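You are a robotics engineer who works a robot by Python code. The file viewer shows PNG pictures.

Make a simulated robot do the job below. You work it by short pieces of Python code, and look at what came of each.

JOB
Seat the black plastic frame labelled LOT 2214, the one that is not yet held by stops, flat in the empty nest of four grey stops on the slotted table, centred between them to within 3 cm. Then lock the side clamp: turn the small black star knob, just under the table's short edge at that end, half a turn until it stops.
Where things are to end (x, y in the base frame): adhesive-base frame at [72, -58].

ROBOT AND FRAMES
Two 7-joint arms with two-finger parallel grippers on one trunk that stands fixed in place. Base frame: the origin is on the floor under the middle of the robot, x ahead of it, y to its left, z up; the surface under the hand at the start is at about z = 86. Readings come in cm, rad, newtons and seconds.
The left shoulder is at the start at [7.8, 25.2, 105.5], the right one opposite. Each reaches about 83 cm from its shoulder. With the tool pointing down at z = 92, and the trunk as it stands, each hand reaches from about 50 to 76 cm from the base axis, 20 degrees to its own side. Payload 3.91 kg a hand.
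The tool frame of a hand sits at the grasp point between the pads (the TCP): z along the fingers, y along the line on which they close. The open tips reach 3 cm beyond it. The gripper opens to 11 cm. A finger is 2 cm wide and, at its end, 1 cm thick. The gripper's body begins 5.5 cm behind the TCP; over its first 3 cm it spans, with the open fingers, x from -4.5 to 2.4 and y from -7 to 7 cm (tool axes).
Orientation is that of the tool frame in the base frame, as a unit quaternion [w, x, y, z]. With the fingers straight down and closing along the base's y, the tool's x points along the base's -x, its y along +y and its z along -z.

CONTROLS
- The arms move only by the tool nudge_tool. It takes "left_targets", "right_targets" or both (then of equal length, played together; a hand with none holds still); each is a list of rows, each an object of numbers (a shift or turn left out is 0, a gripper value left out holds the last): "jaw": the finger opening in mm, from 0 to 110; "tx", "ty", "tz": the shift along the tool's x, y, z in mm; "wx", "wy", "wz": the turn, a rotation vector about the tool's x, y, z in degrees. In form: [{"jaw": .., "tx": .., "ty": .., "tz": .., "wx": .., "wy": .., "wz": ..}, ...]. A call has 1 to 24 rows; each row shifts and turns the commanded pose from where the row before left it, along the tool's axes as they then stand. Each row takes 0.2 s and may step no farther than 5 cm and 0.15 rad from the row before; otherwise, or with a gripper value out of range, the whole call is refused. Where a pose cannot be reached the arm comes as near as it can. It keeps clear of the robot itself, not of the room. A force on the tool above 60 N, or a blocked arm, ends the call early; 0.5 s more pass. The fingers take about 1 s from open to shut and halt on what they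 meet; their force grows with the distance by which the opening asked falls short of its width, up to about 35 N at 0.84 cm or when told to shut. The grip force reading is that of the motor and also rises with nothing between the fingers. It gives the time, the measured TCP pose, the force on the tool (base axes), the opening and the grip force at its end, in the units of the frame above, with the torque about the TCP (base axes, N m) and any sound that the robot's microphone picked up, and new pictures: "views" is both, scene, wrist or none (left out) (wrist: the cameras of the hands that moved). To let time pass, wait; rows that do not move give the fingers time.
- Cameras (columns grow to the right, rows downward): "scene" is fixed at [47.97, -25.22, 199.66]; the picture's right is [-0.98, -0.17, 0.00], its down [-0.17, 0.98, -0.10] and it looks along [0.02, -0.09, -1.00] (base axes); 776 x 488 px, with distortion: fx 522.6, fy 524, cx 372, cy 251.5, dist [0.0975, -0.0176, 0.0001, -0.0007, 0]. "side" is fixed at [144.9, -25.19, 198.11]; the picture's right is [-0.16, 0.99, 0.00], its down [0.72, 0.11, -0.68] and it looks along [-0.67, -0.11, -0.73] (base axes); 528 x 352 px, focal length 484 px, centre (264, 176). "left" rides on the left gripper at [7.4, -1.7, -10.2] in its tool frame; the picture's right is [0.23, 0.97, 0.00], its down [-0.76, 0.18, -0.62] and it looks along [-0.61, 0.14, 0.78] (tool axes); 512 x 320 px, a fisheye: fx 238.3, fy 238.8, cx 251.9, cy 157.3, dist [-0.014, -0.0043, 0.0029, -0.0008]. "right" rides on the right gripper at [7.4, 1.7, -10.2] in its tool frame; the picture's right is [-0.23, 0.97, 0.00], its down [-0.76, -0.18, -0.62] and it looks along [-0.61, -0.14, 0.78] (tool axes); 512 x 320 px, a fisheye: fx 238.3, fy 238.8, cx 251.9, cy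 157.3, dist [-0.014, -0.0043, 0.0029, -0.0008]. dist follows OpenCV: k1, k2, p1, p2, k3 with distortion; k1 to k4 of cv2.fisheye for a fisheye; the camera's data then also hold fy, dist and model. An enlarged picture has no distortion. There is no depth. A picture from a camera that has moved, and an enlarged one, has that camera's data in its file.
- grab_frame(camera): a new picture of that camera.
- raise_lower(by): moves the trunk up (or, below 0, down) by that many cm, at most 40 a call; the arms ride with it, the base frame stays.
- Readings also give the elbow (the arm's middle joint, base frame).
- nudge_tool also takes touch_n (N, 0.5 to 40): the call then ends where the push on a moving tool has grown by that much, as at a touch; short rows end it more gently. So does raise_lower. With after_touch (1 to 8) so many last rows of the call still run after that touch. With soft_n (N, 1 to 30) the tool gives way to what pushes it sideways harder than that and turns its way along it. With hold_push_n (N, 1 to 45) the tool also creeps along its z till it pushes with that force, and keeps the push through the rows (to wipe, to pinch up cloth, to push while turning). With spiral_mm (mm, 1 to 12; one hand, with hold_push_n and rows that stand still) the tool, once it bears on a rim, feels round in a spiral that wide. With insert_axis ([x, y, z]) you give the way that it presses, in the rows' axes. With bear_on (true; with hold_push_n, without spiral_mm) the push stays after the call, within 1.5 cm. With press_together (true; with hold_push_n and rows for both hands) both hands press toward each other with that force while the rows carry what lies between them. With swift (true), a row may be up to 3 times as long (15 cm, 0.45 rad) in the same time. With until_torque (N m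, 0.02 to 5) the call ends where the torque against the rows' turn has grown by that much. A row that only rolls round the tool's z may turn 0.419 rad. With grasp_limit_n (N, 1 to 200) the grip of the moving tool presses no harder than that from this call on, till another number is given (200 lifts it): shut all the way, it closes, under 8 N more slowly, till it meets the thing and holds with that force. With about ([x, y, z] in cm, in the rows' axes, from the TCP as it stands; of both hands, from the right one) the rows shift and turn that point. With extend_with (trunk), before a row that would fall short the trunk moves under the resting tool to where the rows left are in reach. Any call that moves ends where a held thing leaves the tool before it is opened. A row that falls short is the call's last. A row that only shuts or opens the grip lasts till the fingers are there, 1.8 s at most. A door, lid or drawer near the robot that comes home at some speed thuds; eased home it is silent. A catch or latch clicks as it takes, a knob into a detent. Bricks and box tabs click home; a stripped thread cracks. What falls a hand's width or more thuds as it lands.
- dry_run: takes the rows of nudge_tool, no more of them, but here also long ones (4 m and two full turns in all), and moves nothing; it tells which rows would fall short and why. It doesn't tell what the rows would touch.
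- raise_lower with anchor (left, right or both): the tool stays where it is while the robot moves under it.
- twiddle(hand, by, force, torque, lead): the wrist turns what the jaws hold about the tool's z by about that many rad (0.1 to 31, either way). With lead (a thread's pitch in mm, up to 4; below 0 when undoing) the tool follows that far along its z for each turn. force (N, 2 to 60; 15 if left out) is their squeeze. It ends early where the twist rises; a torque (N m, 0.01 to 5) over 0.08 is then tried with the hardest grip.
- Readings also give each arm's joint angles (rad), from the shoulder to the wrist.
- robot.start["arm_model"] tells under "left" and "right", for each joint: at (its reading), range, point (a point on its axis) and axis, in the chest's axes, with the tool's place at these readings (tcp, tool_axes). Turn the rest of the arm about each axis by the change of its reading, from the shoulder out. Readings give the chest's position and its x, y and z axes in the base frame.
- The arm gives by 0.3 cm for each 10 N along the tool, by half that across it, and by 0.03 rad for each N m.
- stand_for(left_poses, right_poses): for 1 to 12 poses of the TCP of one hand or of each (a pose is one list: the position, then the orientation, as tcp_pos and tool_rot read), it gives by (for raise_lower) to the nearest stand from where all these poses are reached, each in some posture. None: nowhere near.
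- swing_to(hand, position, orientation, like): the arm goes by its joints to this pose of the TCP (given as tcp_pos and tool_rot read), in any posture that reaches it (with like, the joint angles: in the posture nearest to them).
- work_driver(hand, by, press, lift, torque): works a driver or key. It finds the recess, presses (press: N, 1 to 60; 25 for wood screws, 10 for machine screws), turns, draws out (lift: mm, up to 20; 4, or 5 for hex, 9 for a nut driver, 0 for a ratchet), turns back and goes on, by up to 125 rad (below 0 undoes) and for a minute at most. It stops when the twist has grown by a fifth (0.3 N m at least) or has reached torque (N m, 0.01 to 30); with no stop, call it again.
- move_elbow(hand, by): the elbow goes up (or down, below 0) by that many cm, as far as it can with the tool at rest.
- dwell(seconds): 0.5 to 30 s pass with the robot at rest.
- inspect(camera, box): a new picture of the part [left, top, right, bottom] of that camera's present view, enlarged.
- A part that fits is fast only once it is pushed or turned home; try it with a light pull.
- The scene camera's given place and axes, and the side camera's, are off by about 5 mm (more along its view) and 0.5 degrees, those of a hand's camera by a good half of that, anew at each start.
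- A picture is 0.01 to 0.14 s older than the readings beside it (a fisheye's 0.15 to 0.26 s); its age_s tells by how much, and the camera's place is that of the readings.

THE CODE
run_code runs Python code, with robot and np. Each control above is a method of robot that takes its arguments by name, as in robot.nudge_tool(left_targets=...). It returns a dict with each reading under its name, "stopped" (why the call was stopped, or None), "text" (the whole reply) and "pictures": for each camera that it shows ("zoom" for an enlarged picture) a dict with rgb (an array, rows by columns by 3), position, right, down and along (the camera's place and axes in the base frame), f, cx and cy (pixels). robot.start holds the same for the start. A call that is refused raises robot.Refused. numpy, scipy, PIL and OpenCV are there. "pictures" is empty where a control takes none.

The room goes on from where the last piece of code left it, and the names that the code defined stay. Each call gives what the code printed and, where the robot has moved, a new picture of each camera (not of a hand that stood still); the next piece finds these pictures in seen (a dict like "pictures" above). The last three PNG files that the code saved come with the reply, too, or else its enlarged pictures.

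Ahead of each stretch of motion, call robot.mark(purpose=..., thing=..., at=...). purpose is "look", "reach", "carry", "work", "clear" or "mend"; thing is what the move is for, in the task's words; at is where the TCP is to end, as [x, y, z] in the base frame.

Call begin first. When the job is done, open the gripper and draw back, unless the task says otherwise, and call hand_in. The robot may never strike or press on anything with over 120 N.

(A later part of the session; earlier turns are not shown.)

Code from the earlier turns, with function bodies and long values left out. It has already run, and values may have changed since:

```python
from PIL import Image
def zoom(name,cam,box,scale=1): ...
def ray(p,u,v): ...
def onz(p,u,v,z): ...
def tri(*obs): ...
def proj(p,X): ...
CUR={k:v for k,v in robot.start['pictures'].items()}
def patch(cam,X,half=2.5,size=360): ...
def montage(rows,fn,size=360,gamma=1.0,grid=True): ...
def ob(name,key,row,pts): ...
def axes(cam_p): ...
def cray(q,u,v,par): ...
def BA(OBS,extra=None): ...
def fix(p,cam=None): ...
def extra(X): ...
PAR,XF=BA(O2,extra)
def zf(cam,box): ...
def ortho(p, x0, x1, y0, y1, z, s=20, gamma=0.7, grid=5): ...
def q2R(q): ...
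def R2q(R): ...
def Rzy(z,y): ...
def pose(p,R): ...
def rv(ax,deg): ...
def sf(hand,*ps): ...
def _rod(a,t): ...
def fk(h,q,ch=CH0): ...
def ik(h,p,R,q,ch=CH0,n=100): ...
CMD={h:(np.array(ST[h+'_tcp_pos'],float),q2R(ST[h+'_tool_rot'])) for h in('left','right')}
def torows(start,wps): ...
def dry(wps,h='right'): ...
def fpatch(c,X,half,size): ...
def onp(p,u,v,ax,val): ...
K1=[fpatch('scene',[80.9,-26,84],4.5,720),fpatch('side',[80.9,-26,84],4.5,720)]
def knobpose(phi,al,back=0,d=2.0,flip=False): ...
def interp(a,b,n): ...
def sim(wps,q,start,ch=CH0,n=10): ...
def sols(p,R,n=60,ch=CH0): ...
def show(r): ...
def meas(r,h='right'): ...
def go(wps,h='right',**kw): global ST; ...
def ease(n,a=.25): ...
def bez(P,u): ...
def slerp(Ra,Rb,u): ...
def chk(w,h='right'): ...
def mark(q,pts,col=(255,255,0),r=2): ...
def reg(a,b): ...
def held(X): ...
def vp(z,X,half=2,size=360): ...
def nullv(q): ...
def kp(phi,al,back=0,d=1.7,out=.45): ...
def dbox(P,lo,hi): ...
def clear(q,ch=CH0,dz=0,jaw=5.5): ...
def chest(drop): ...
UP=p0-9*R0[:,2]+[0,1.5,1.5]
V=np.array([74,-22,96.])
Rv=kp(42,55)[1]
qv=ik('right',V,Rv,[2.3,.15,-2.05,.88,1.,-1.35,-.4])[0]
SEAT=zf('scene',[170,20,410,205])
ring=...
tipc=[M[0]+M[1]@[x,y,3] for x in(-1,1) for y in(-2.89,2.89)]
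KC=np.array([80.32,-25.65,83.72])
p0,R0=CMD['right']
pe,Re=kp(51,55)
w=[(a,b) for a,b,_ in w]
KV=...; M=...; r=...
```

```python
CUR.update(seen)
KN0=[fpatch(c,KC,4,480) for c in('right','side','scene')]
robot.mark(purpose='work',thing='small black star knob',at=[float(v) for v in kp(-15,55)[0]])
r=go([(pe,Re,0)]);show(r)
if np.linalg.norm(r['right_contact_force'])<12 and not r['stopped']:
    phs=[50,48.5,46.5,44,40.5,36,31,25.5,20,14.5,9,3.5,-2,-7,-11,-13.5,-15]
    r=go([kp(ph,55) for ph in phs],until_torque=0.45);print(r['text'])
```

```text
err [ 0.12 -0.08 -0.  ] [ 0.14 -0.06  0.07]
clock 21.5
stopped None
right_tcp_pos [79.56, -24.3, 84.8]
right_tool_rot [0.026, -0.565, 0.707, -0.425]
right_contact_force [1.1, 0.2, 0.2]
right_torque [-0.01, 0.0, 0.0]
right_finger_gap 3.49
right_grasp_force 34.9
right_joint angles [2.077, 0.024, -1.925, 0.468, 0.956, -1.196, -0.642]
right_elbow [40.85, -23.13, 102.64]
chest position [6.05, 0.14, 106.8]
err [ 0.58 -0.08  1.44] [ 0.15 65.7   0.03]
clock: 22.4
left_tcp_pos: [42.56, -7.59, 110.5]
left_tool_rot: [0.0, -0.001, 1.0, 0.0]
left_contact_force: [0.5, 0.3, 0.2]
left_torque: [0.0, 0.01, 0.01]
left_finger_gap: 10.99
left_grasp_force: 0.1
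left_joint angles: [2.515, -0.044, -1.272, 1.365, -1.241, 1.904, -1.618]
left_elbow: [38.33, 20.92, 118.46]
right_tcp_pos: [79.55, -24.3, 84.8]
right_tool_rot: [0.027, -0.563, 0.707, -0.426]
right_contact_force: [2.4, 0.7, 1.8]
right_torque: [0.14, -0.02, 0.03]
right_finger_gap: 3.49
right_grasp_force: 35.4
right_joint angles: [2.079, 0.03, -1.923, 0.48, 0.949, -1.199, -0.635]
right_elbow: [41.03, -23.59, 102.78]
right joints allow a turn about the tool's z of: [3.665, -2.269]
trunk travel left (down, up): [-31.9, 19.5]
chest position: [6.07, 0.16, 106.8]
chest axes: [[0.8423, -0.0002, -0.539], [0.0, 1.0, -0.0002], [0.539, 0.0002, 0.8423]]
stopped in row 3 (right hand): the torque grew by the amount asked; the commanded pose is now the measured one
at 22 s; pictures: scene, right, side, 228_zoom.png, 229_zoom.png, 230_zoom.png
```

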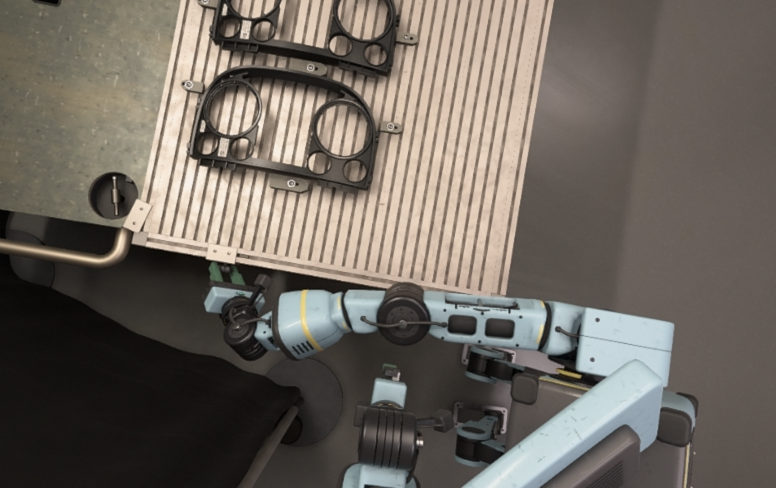

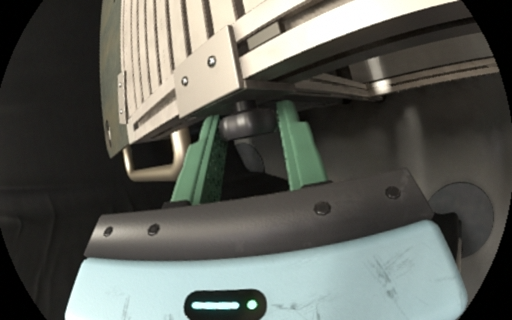

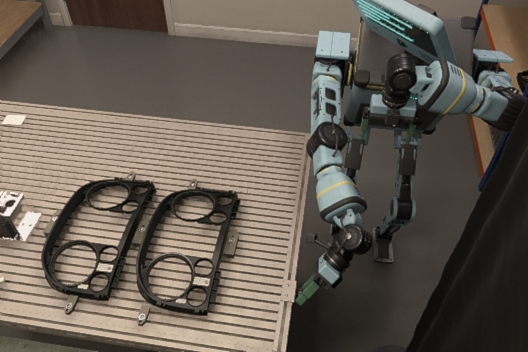

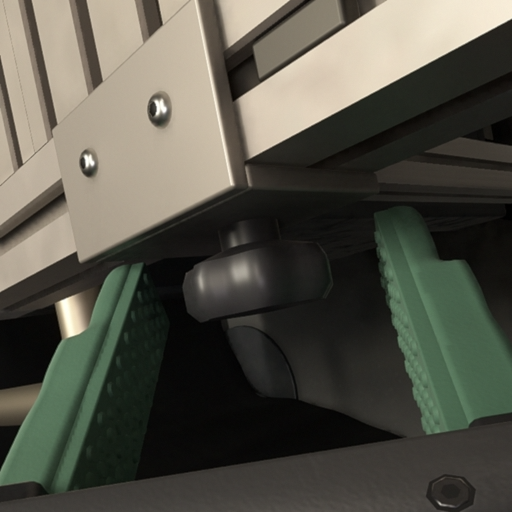

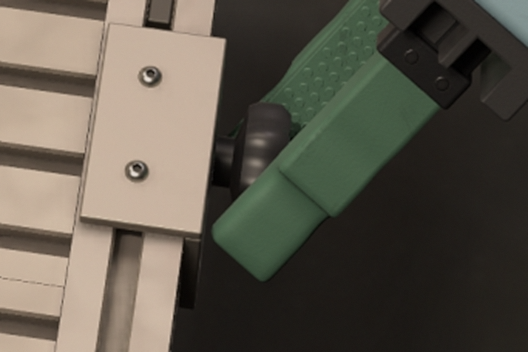

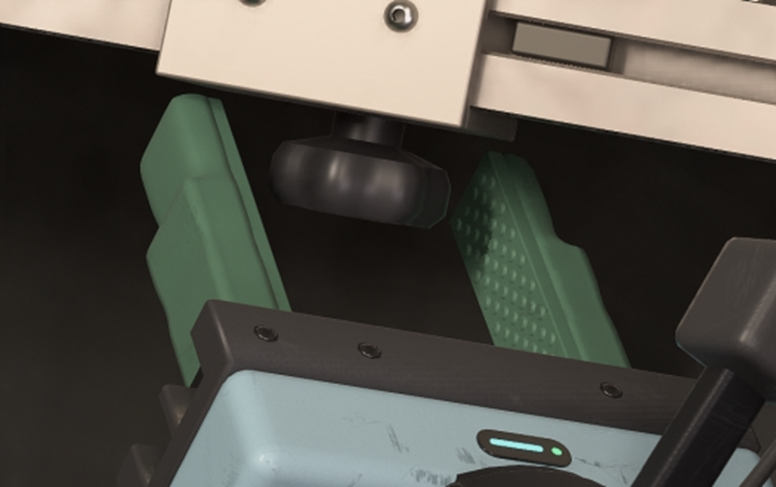

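```python
CUR.update(seen)
def curphi(r):
    y=meas(r)[1][:,1];return np.degrees(np.arctan2(-y[0],-y[2]))
print(curphi(r))
w=[kp(51.8,55.4),kp(53,56.2),kp(54.2,57),kp(55.2,57.8),kp(55.2,57.8)]
ch=(np.array(r['chest position']),np.array(r['chest axes']).T);q=np.array(r['right_joint angles'])
for p,R in w: q,e1,e2=ik('right',p,R,q,ch);print(q,round(e1,3))
if chk(w):
    robot.mark(purpose='work',thing='small black star knob',at=[float(v) for v in w[-1][0]])
    r=go(w,until_torque=0.45);show(r);print(curphi(r))
```

```text
50.69960106569792
[ 2.08  0.03 -1.91  0.46  0.96 -1.2  -0.67] 0.003
[ 2.08  0.02 -1.9   0.44  0.98 -1.19 -0.71] 0.001
[ 2.08  0.01 -1.89  0.41  1.   -1.19 -0.75] 0.001
[ 2.08  0.01 -1.87  0.39  1.02 -1.19 -0.79] 0.001
[ 2.08  0.01 -1.87  0.39  1.02 -1.19 -0.79] 0.001
5 rows; max step 1.172557920970898 1.442212399452708
every row is in reach
err [-0.02  0.04 -0.05] [-0.41 -0.24 -0.12]
clock 23.7
stopped None
right_tcp_pos [79.48, -24.25, 84.85]
right_tool_rot [0.015, -0.588, 0.706, -0.394]
right_contact_force [2.1, -0.6, -1.7]
right_torque [-0.18, -0.03, -0.15]
right_finger_gap 3.49
right_grasp_force 34.9
right_joint angles [2.073, -0.002, -1.874, 0.38, 1.011, -1.189, -0.78]
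right_elbow [41.14, -22.41, 102.42]
chest position [6.08, 0.12, 106.79]
54.95807547397949
at 24 s; pictures: scene, right, side
```

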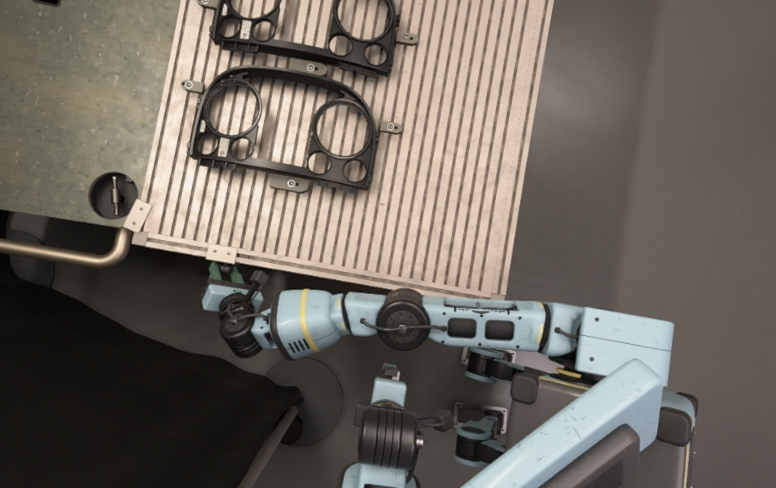

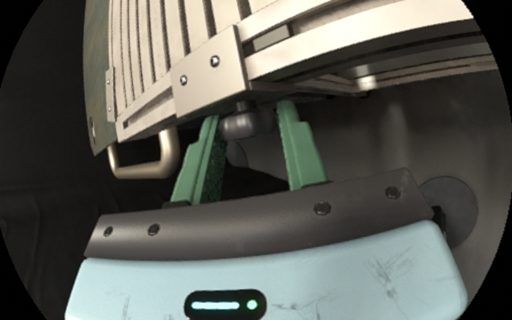

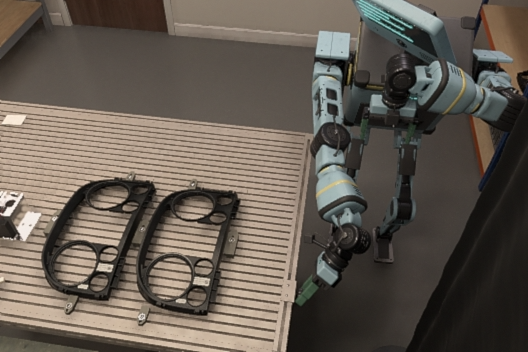

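```python
CUR.update(seen)
TOTAL=curphi(r)-50.9
def back(ph0,al0,ph1=-13):
    p0,R0=CMD['right']
    return [(p0,R0,50)]+[kp(ph0+(ph1-ph0)*u,al0+(54.5-al0)*min(1,u*3)) for u in ease(11,.2)]
w=back(55.2,57.8)
q=np.array(r['right_joint angles']);cs=[]
for x in w: q,e1,e2=ik('right',x[0],x[1],q,ch);cs.append(clear(q,ch))
print(np.min(cs,0),q)
if chk(w):
    robot.mark(purpose='work',thing='small black star knob',at=[float(v) for v in kp(50,54.5)[0]])
    r=go(w,touch_n=10);show(r);print(curphi(r));M=meas(r);print('knob in tool',M[1].T@(KC-M[0]))
    KN1=[fpatch(c,KC,4,480) for c in('side','scene')]+[fpatch('scene',[58,-24,85],16,480)];montage([KN1],'w.png',480,gamma=.55,grid=False)
```

```text
[ 2.26  1.55  1.44  0.73 18.03] [ 1.89  0.04 -2.23  0.6   0.04 -1.33  0.8 ]
12 rows; max step 1.934599369206539 7.8149582112407066
every row is in reach
err [-0.13  0.15  0.01] [-0.09 -0.11 -0.03]
clock 26.8
stopped None
right_tcp_pos [78.84, -24.06, 83.42]
right_tool_rot [-0.393, 0.25, -0.587, 0.662]
right_contact_force [0.5, 0.5, -1.2]
right_torque [-0.01, 0.0, -0.02]
right_finger_gap 4.95
right_grasp_force 0.0
right_joint angles [1.88, 0.044, -2.19, 0.609, 0.005, -1.34, 0.782]
right_elbow [39.4, -24.15, 95.52]
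chest position [6.03, 0.14, 106.81]
-13.113826398034353
knob in tool [0.42 0.05 2.15]
at 27 s; pictures: scene, right, side, w.png
```

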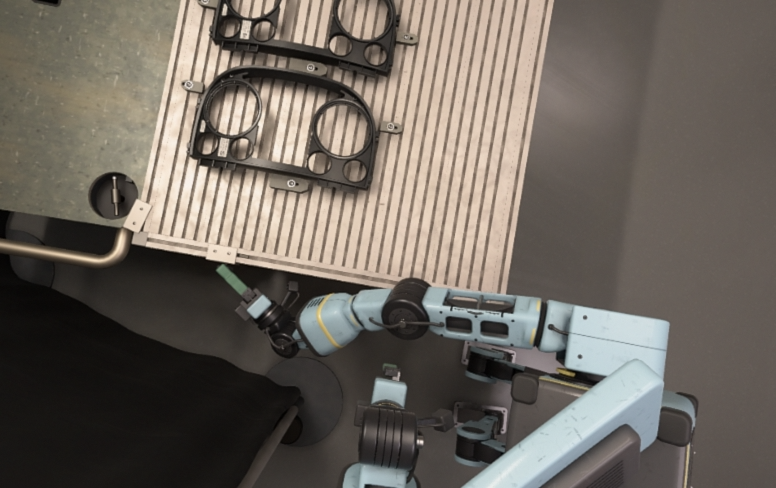

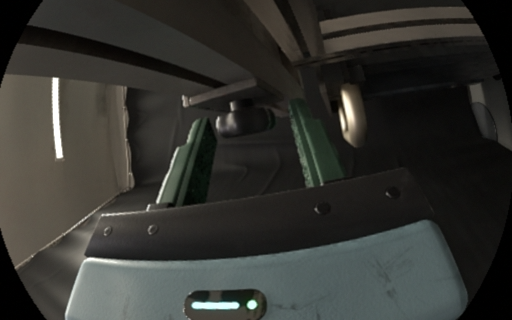

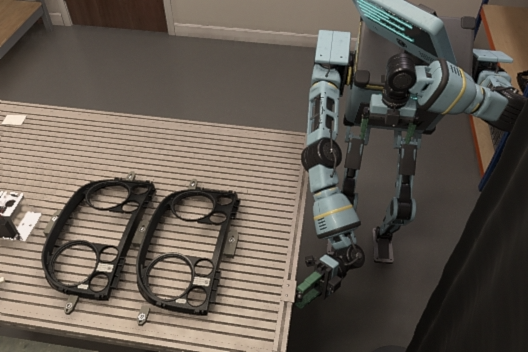

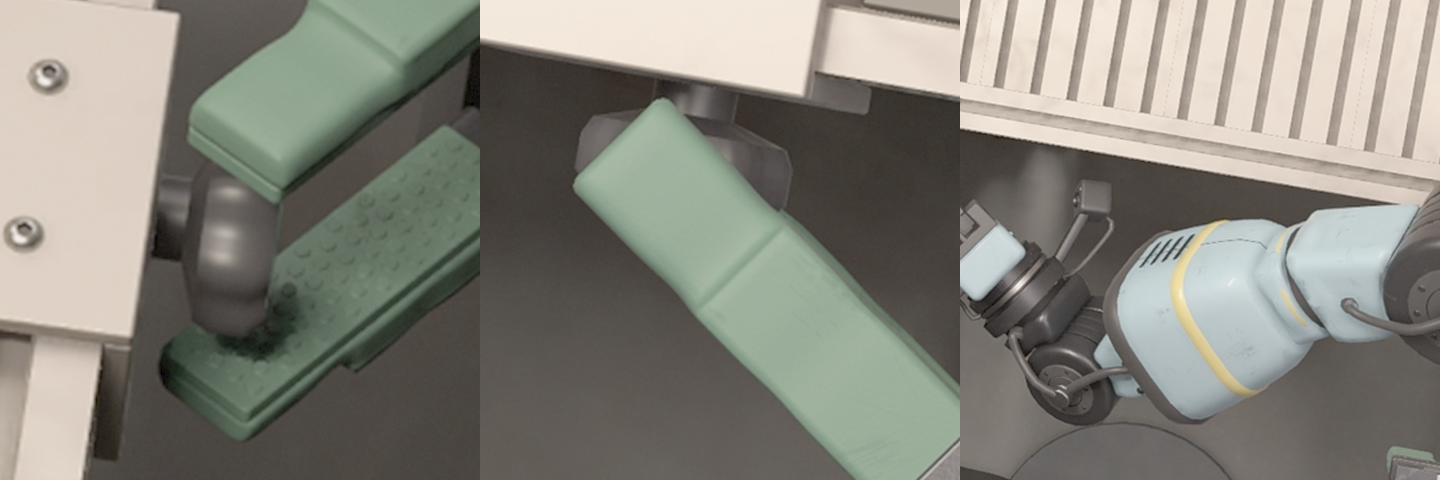

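```python
CUR.update(seen)
def stroke(phs,tq=.45):
    global TOTAL
    p0,R0=CMD['right'];r=go([(p0,R0,0)]);a=curphi(r);print('gap',r['right_finger_gap'],r['right_contact_force'],r['right_torque'])
    assert 3.0<r['right_finger_gap']<3.9 and not r['stopped']
    r=go([kp(ph,54.5) for ph in phs],until_torque=tq);TOTAL+=curphi(r)-a;show(r);print('turned',curphi(r)-a,'total',TOTAL);print(r['text'].splitlines()[-2:]);return r
r=stroke([-13+64*u for u in ease(12,.2)])
KN2=[fpatch(c,KC,4,480) for c in('side','scene')];montage([KN2],'w.png',480,gamma=.55,grid=False)
```

```text
err [-0.09  0.09  0.25] [-0.14 -0.59  0.07]
gap 3.44 [-0.4, 1.0, 2.5] [0.03, 0.02, 0.0]
err [-0.13  0.1   0.15] [-0.29 -0.26  0.33]
clock 30.4
stopped None
right_tcp_pos [79.32, -24.11, 84.95]
right_tool_rot [0.023, -0.564, 0.704, -0.431]
right_contact_force [-2.0, -0.9, 7.5]
right_torque [-0.19, -0.1, 0.02]
right_finger_gap 3.44
right_grasp_force 35.2
right_joint angles [2.059, 0.03, -1.841, 0.478, 0.864, -1.225, -0.648]
right_elbow [40.93, -23.38, 102.37]
chest position [5.92, -0.0, 106.77]
turned 64.32858849933562 total 68.38666397331511
['chest position: [5.92, -0.0, 106.77]', 'chest axes: [[0.843, -0.0002, -0.5379], [0.0001, 1.0, -0.0003], [0.5379, 0.0002, 0.843]]']
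at 30 s; pictures: scene, right, side, w.png
```

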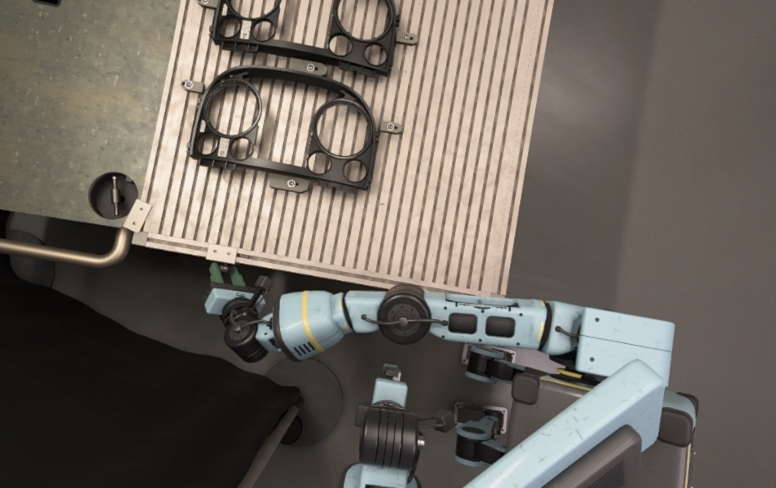

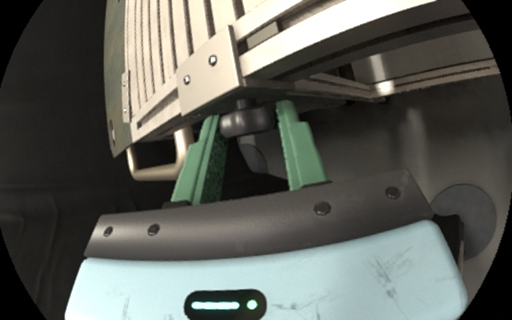

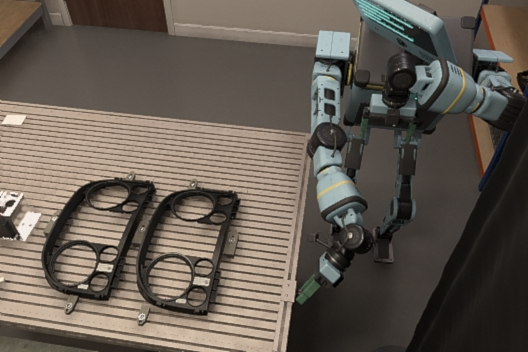

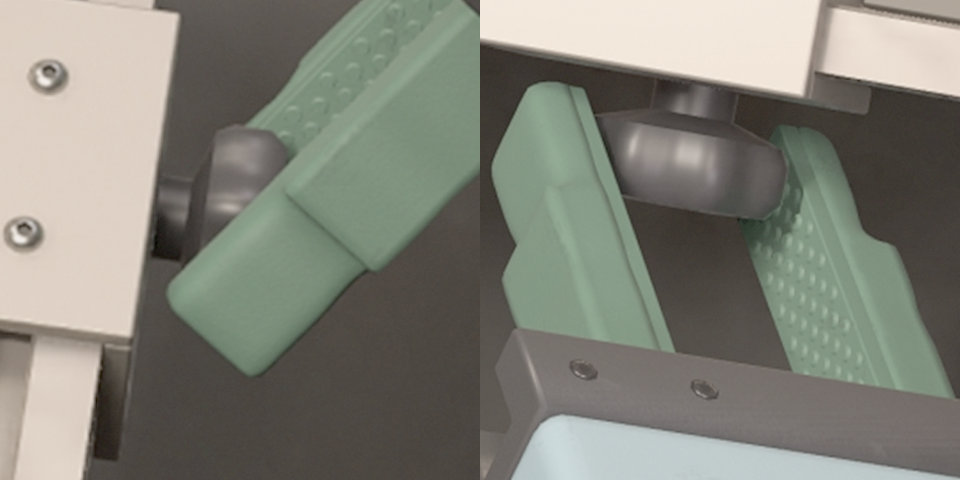

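```python
CUR.update(seen)
KA=fpatch('right',KC,3,480)
KC=np.array([80.30,-25.65,83.78])
w=back(51,54.5)
q=np.array(r['right_joint angles']);cs=[]
for x in w: q,e1,e2=ik('right',x[0],x[1],q,ch);cs.append(clear(q,ch))
print(np.min(cs,0),q)
if np.min(cs,0)[0]>1.2 and chk(w):
    robot.mark(purpose='work',thing='small black star knob',at=[float(v) for v in kp(51,54.5)[0]])
    r=go(w,touch_n=10)
    if r['stopped']: print(r['text'])
    else:
        za=zf('right',[200,85,295,160])
        r=stroke([-13+64*u for u in ease(12,.2)])
        zb=zf('right',[200,85,295,160]);montage([[za,zb]],'w.png',512,gamma=.55,grid=False)
```

```text
[ 1.89  2.28  1.44  0.73 18.03] [ 1.87  0.06 -2.14  0.61 -0.04 -1.34  0.77]
12 rows; max step 1.7519546211672943 7.257731958762891
every row is in reach
err [-0.08  0.17  0.14] [ 0.14 -0.08  0.11]
err [-0.13  0.03  0.06] [ 0.08 -0.3   0.1 ]
gap 3.49 [-1.0, -0.2, 2.2] [-0.02, -0.01, 0.06]
err [-0.05  0.11  0.07] [0.13 0.01 0.21]
clock 37.6
stopped None
right_tcp_pos [79.38, -24.1, 84.93]
right_tool_rot [0.023, -0.564, 0.706, -0.427]
right_contact_force [-0.2, -0.8, 3.2]
right_torque [-0.09, -0.06, -0.12]
right_finger_gap 3.49
right_grasp_force 34.9
right_joint angles [2.061, 0.035, -1.826, 0.487, 0.857, -1.232, -0.651]
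right_elbow [40.94, -23.71, 102.06]
chest position [6.05, 0.07, 106.69]
turned 64.30064101547383 total 132.68730498878892
['chest position: [6.05, 0.07, 106.69]', 'chest axes: [[0.8424, -0.0001, -0.5388], [0.0, 1.0, -0.0001], [0.5388, 0.0001, 0.8424]]']
at 38 s; pictures: scene, side, w.png
```

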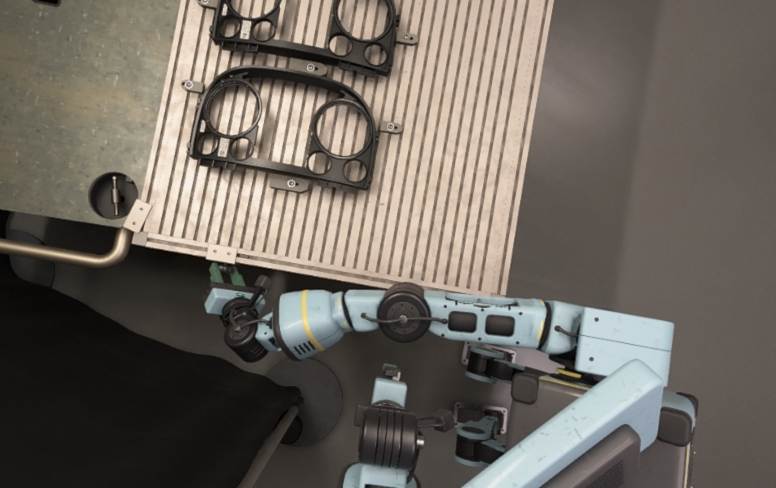

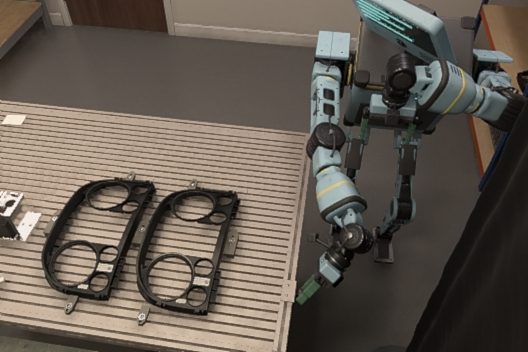

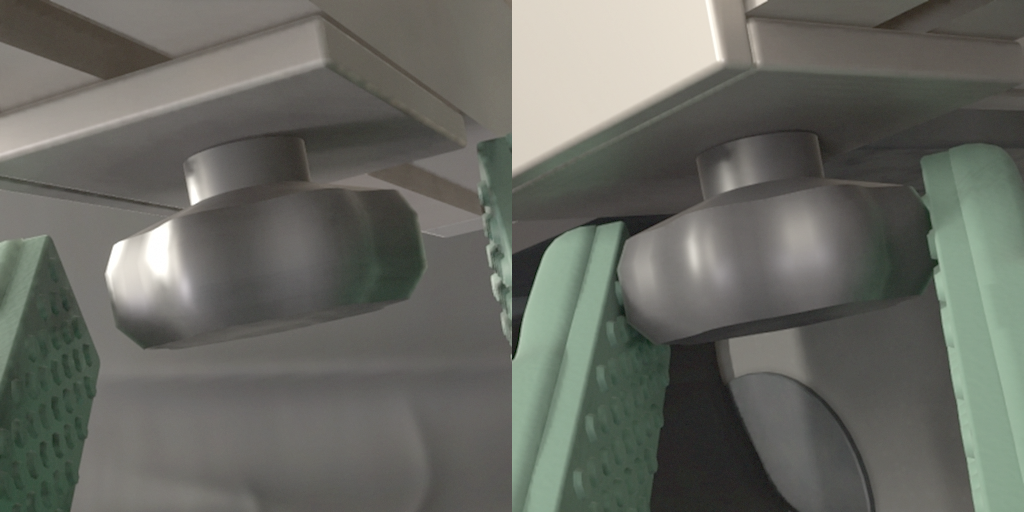

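```python
CUR.update(seen)
w=back(51,54.5,-11)
q=np.array(r['right_joint angles']);cs=[]
for x in w: q,e1,e2=ik('right',x[0],x[1],q,ch);cs.append(clear(q,ch))
print(np.min(cs,0),q)
if np.min(cs,0)[0]>1.2 and chk(w):
    robot.mark(purpose='work',thing='small black star knob',at=[float(v) for v in kp(37,54.5)[0]])
    r=go(w,touch_n=10)
    if r['stopped']: print(r['text'])
    else:
        r=stroke([-9,-5,1,7.5,14,20,25,29,32,34.5,36.5,38.5,40.5,42.5,44.5,46.5,48.5,50.5,51.5]);print(r['text'])
        KN3=[fpatch(c,KC,4,480) for c in('side','scene')];montage([KN3],'w.png',480,gamma=.55,grid=False)
```

```text
[ 1.86  2.37  1.44  0.73 18.03] [ 1.88  0.08 -2.12  0.66 -0.03 -1.34  0.73]
12 rows; max step 1.697275869254728 7.0309278350515525
every row is in reach
err [-0.1   0.23  0.05] [0.14 0.04 0.25]
err [0.02 0.04 0.1 ] [ 0.15 -0.32  0.25]
gap 3.44 [1.1, -0.4, 3.2] [0.01, 0.01, 0.01]
err [-0.07  0.11 -0.13] [  0.09 -14.09   0.12]
clock 44.6
stopped stopped in row 14 (right hand): the torque grew by the amount asked; the commanded pose is now the measured one
right_tcp_pos [79.37, -24.1, 84.73]
right_tool_rot [0.106, -0.509, 0.699, -0.491]
right_contact_force [2.2, 0.3, 1.5]
right_torque [-0.05, -0.06, -0.02]
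right_finger_gap 3.41
right_grasp_force 34.1
right_joint angles [2.072, 0.155, -1.915, 0.784, 0.667, -1.225, -0.264]
right_elbow [40.91, -27.45, 102.54]
chest position [6.04, -0.04, 106.83]
turned 48.729446116416064 total 181.41675110520498
['chest axes: [[0.8429, 0.0, -0.5381], [0.0, 1.0, -0.0001], [0.5381, 0.0001, 0.8429]]', 'stopped in row 14 (right hand): the torque grew by the amount asked; the commanded pose is now the measured one']
clock: 44.6
left_tcp_pos: [42.53, -7.62, 110.48]
left_tool_rot: [0.0, -0.001, 1.0, 0.0]
left_contact_force: [-0.1, -0.3, 0.7]
left_torque: [0.01, -0.03, 0.0]
left_finger_gap: 10.99
left_grasp_force: 0.1
left_joint angles: [2.512, -0.044, -1.272, 1.367, -1.243, 1.904, -1.618]
left_elbow: [38.35, 20.93, 118.92]
right_tcp_pos: [79.37, -24.1, 84.73]
right_tool_rot: [0.106, -0.509, 0.699, -0.491]
right_contact_force: [2.2, 0.3, 1.5]
right_torque: [-0.05, -0.06, -0.02]
right_finger_gap: 3.41
right_grasp_force: 34.1
right_joint angles: [2.072, 0.155, -1.915, 0.784, 0.667, -1.225, -0.264]
right_elbow: [40.91, -27.45, 102.54]
right joints allow a turn about the tool's z of: [3.665, -2.793]
trunk travel left (down, up): [-32.0, 19.5]
chest position: [6.04, -0.04, 106.83]
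chest axes: [[0.8429, 0.0, -0.5381], [0.0, 1.0, -0.0001], [0.5381, 0.0001, 0.8429]]
stopped in row 14 (right hand): the torque grew by the amount asked; the commanded pose is now the measured one
at 45 s; pictures: scene, right, side, w.png
```

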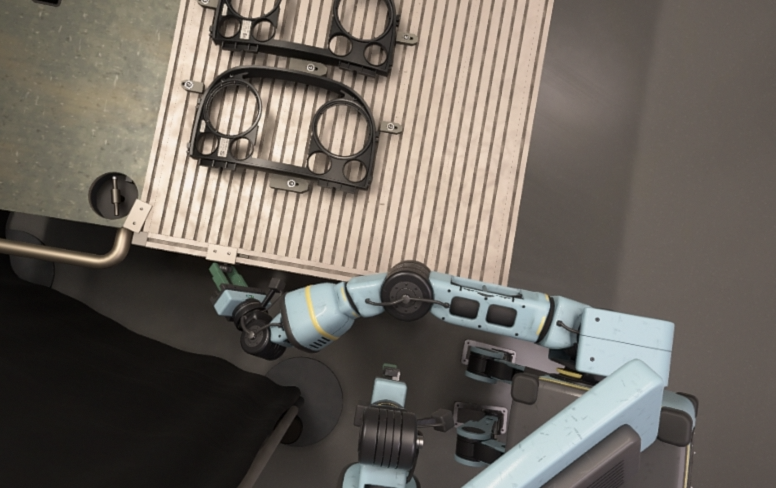

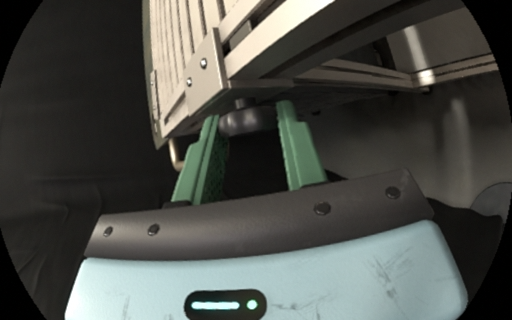

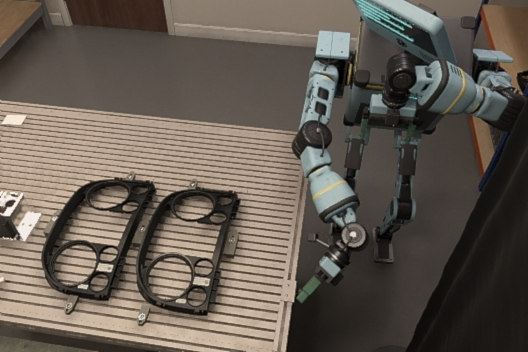

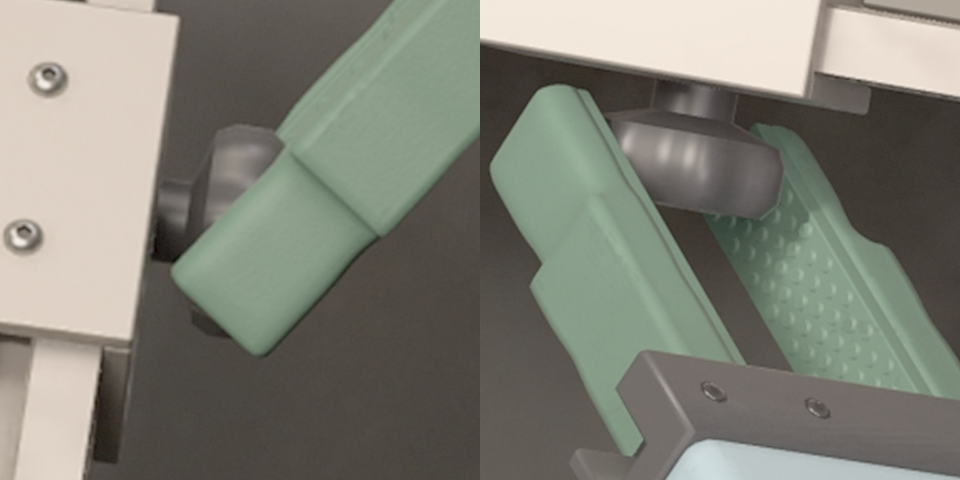

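```python
CUR.update(seen)
p0,R0=CMD['right'];END=np.array([71,-23,98.])
w=[(p0,R0,54)]+[(bez([p0,p0-9*R0[:,2],END],u),R0,54+26*u) for u in ease(7,.35)]
q=np.array(r['right_joint angles']);cs=[]
for x in w: q,e1,e2=ik('right',x[0],x[1],q,ch);cs.append(clear(q,ch))
print(np.min(cs,0),q)
if chk(w):
    robot.mark(purpose='clear',thing='small black star knob',at=[float(v) for v in END])
    r=go(w);show(r)
    KE=[fpatch('scene',[80.9,-26,84],4.5,720),fpatch('side',[80.9,-26,84],4.5,720)]
    montage([K1,KE],'w.png',720,gamma=.55,grid=False)
    FIN=zf('scene',[170,20,410,205]);print('frame shift since seating',reg(SEAT['rgb'],FIN['rgb']))
    Image.fromarray(zf('side',[30,165,260,330])['rgb']).resize((1056,704),Image.LANCZOS).save('o1.png')
```

```text
[ 7.53  0.91  4.9   0.85 18.15] [ 2.35  0.4  -1.85  1.41  0.76 -1.6  -0.22]
8 rows; max step 36.52465586478812 0.0
every row is in reach
err [-0.31  0.3  -0.04] [0.06 0.17 0.17]
clock 46.9
stopped None
right_tcp_pos [70.69, -22.7, 97.96]
right_tool_rot [0.106, -0.511, 0.699, -0.49]
right_contact_force [0.4, -0.2, -0.2]
right_torque [-0.01, -0.04, -0.03]
right_finger_gap 7.9
right_grasp_force 0.0
right_joint angles [2.339, 0.4, -1.836, 1.421, 0.749, -1.613, -0.218]
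right_elbow [39.36, -35.68, 111.63]
chest position [6.02, -0.01, 106.91]
frame shift since seating (0.999691537412004, array([-0.  , -0.02]), np.float32(-0.0040349085))
at 47 s; pictures: scene, right, side, w.png, o1.png
```

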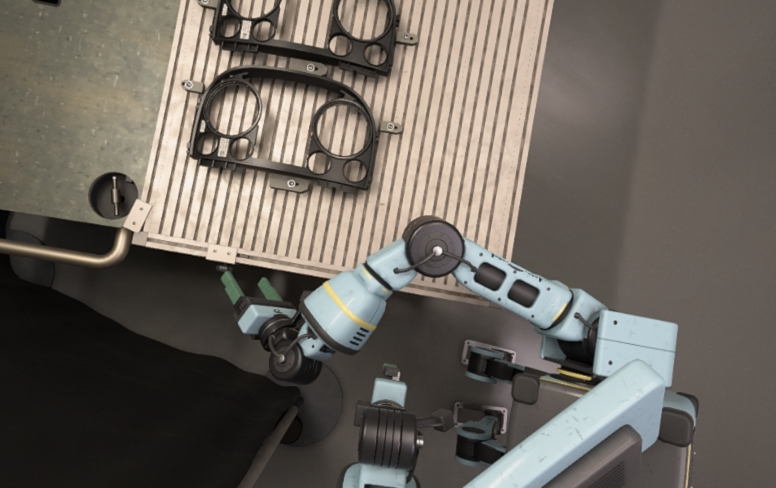

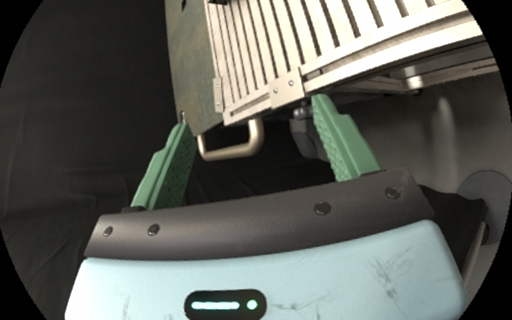

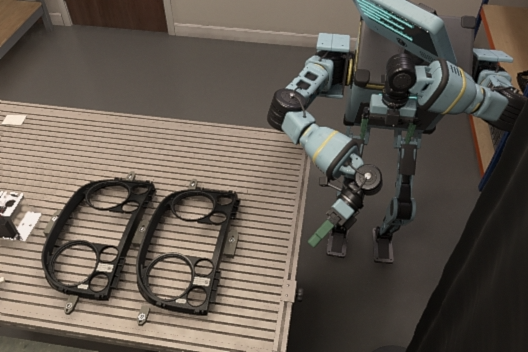

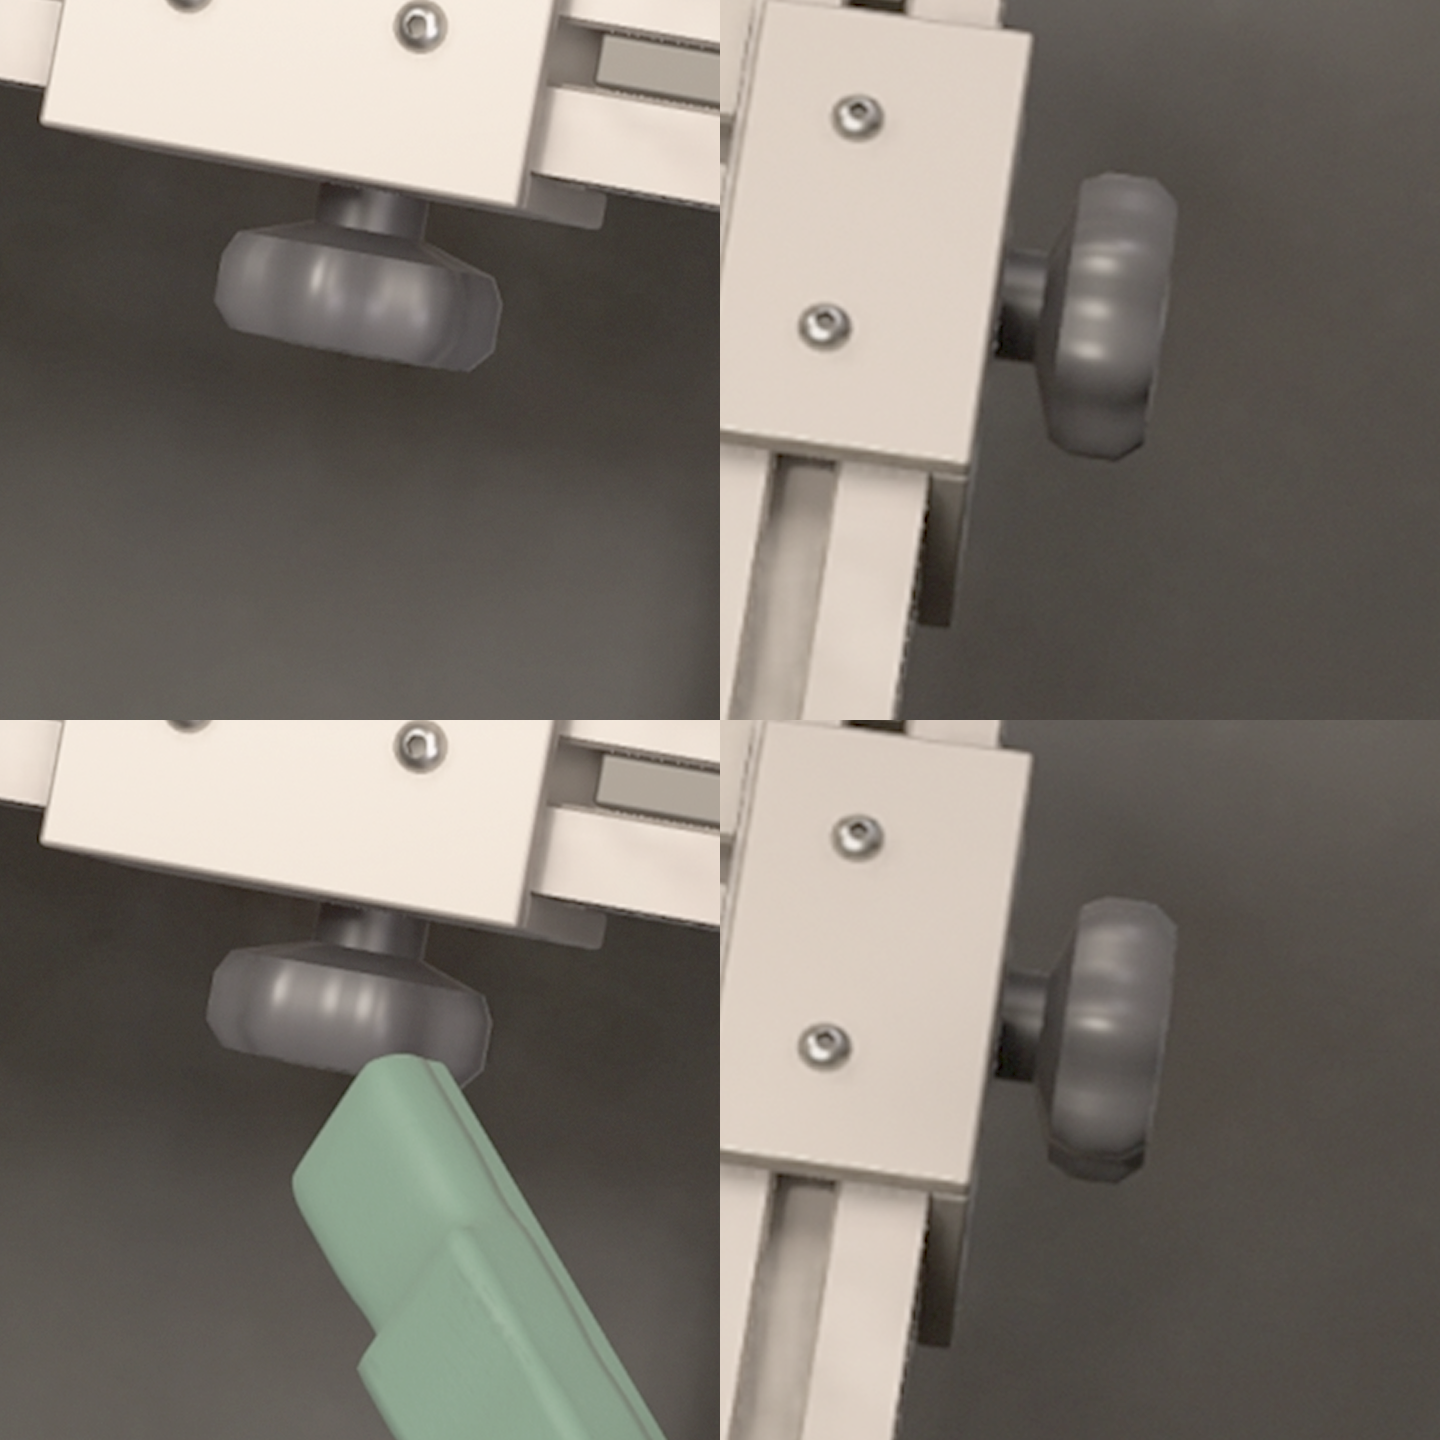

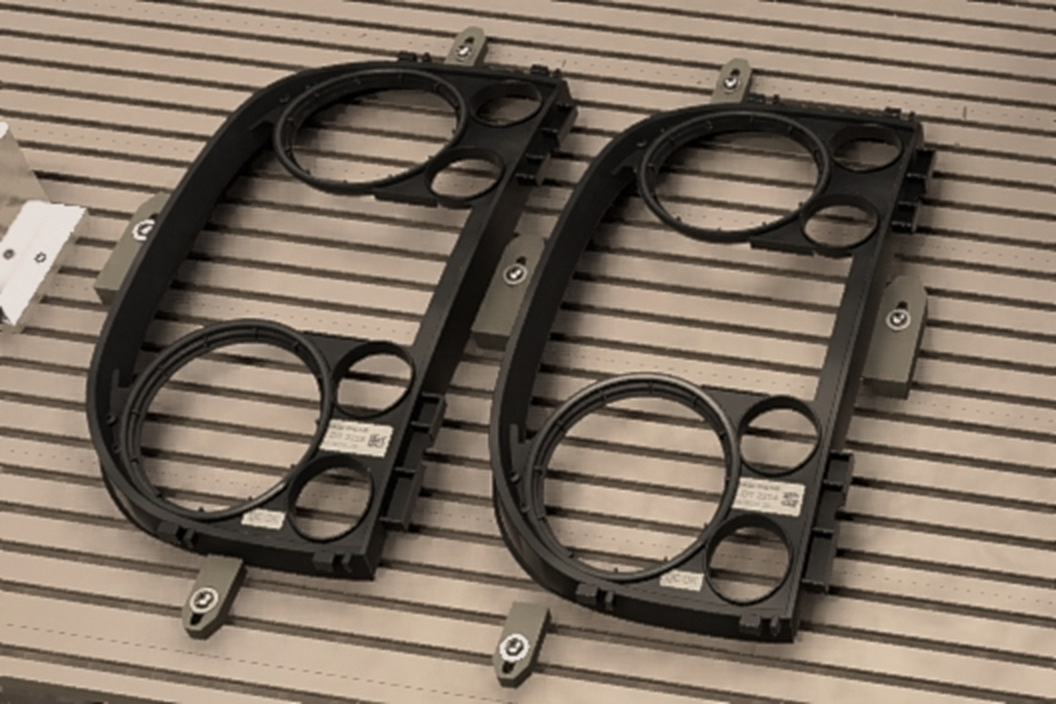

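Request:
hand_in()

```text
Handed in.
```

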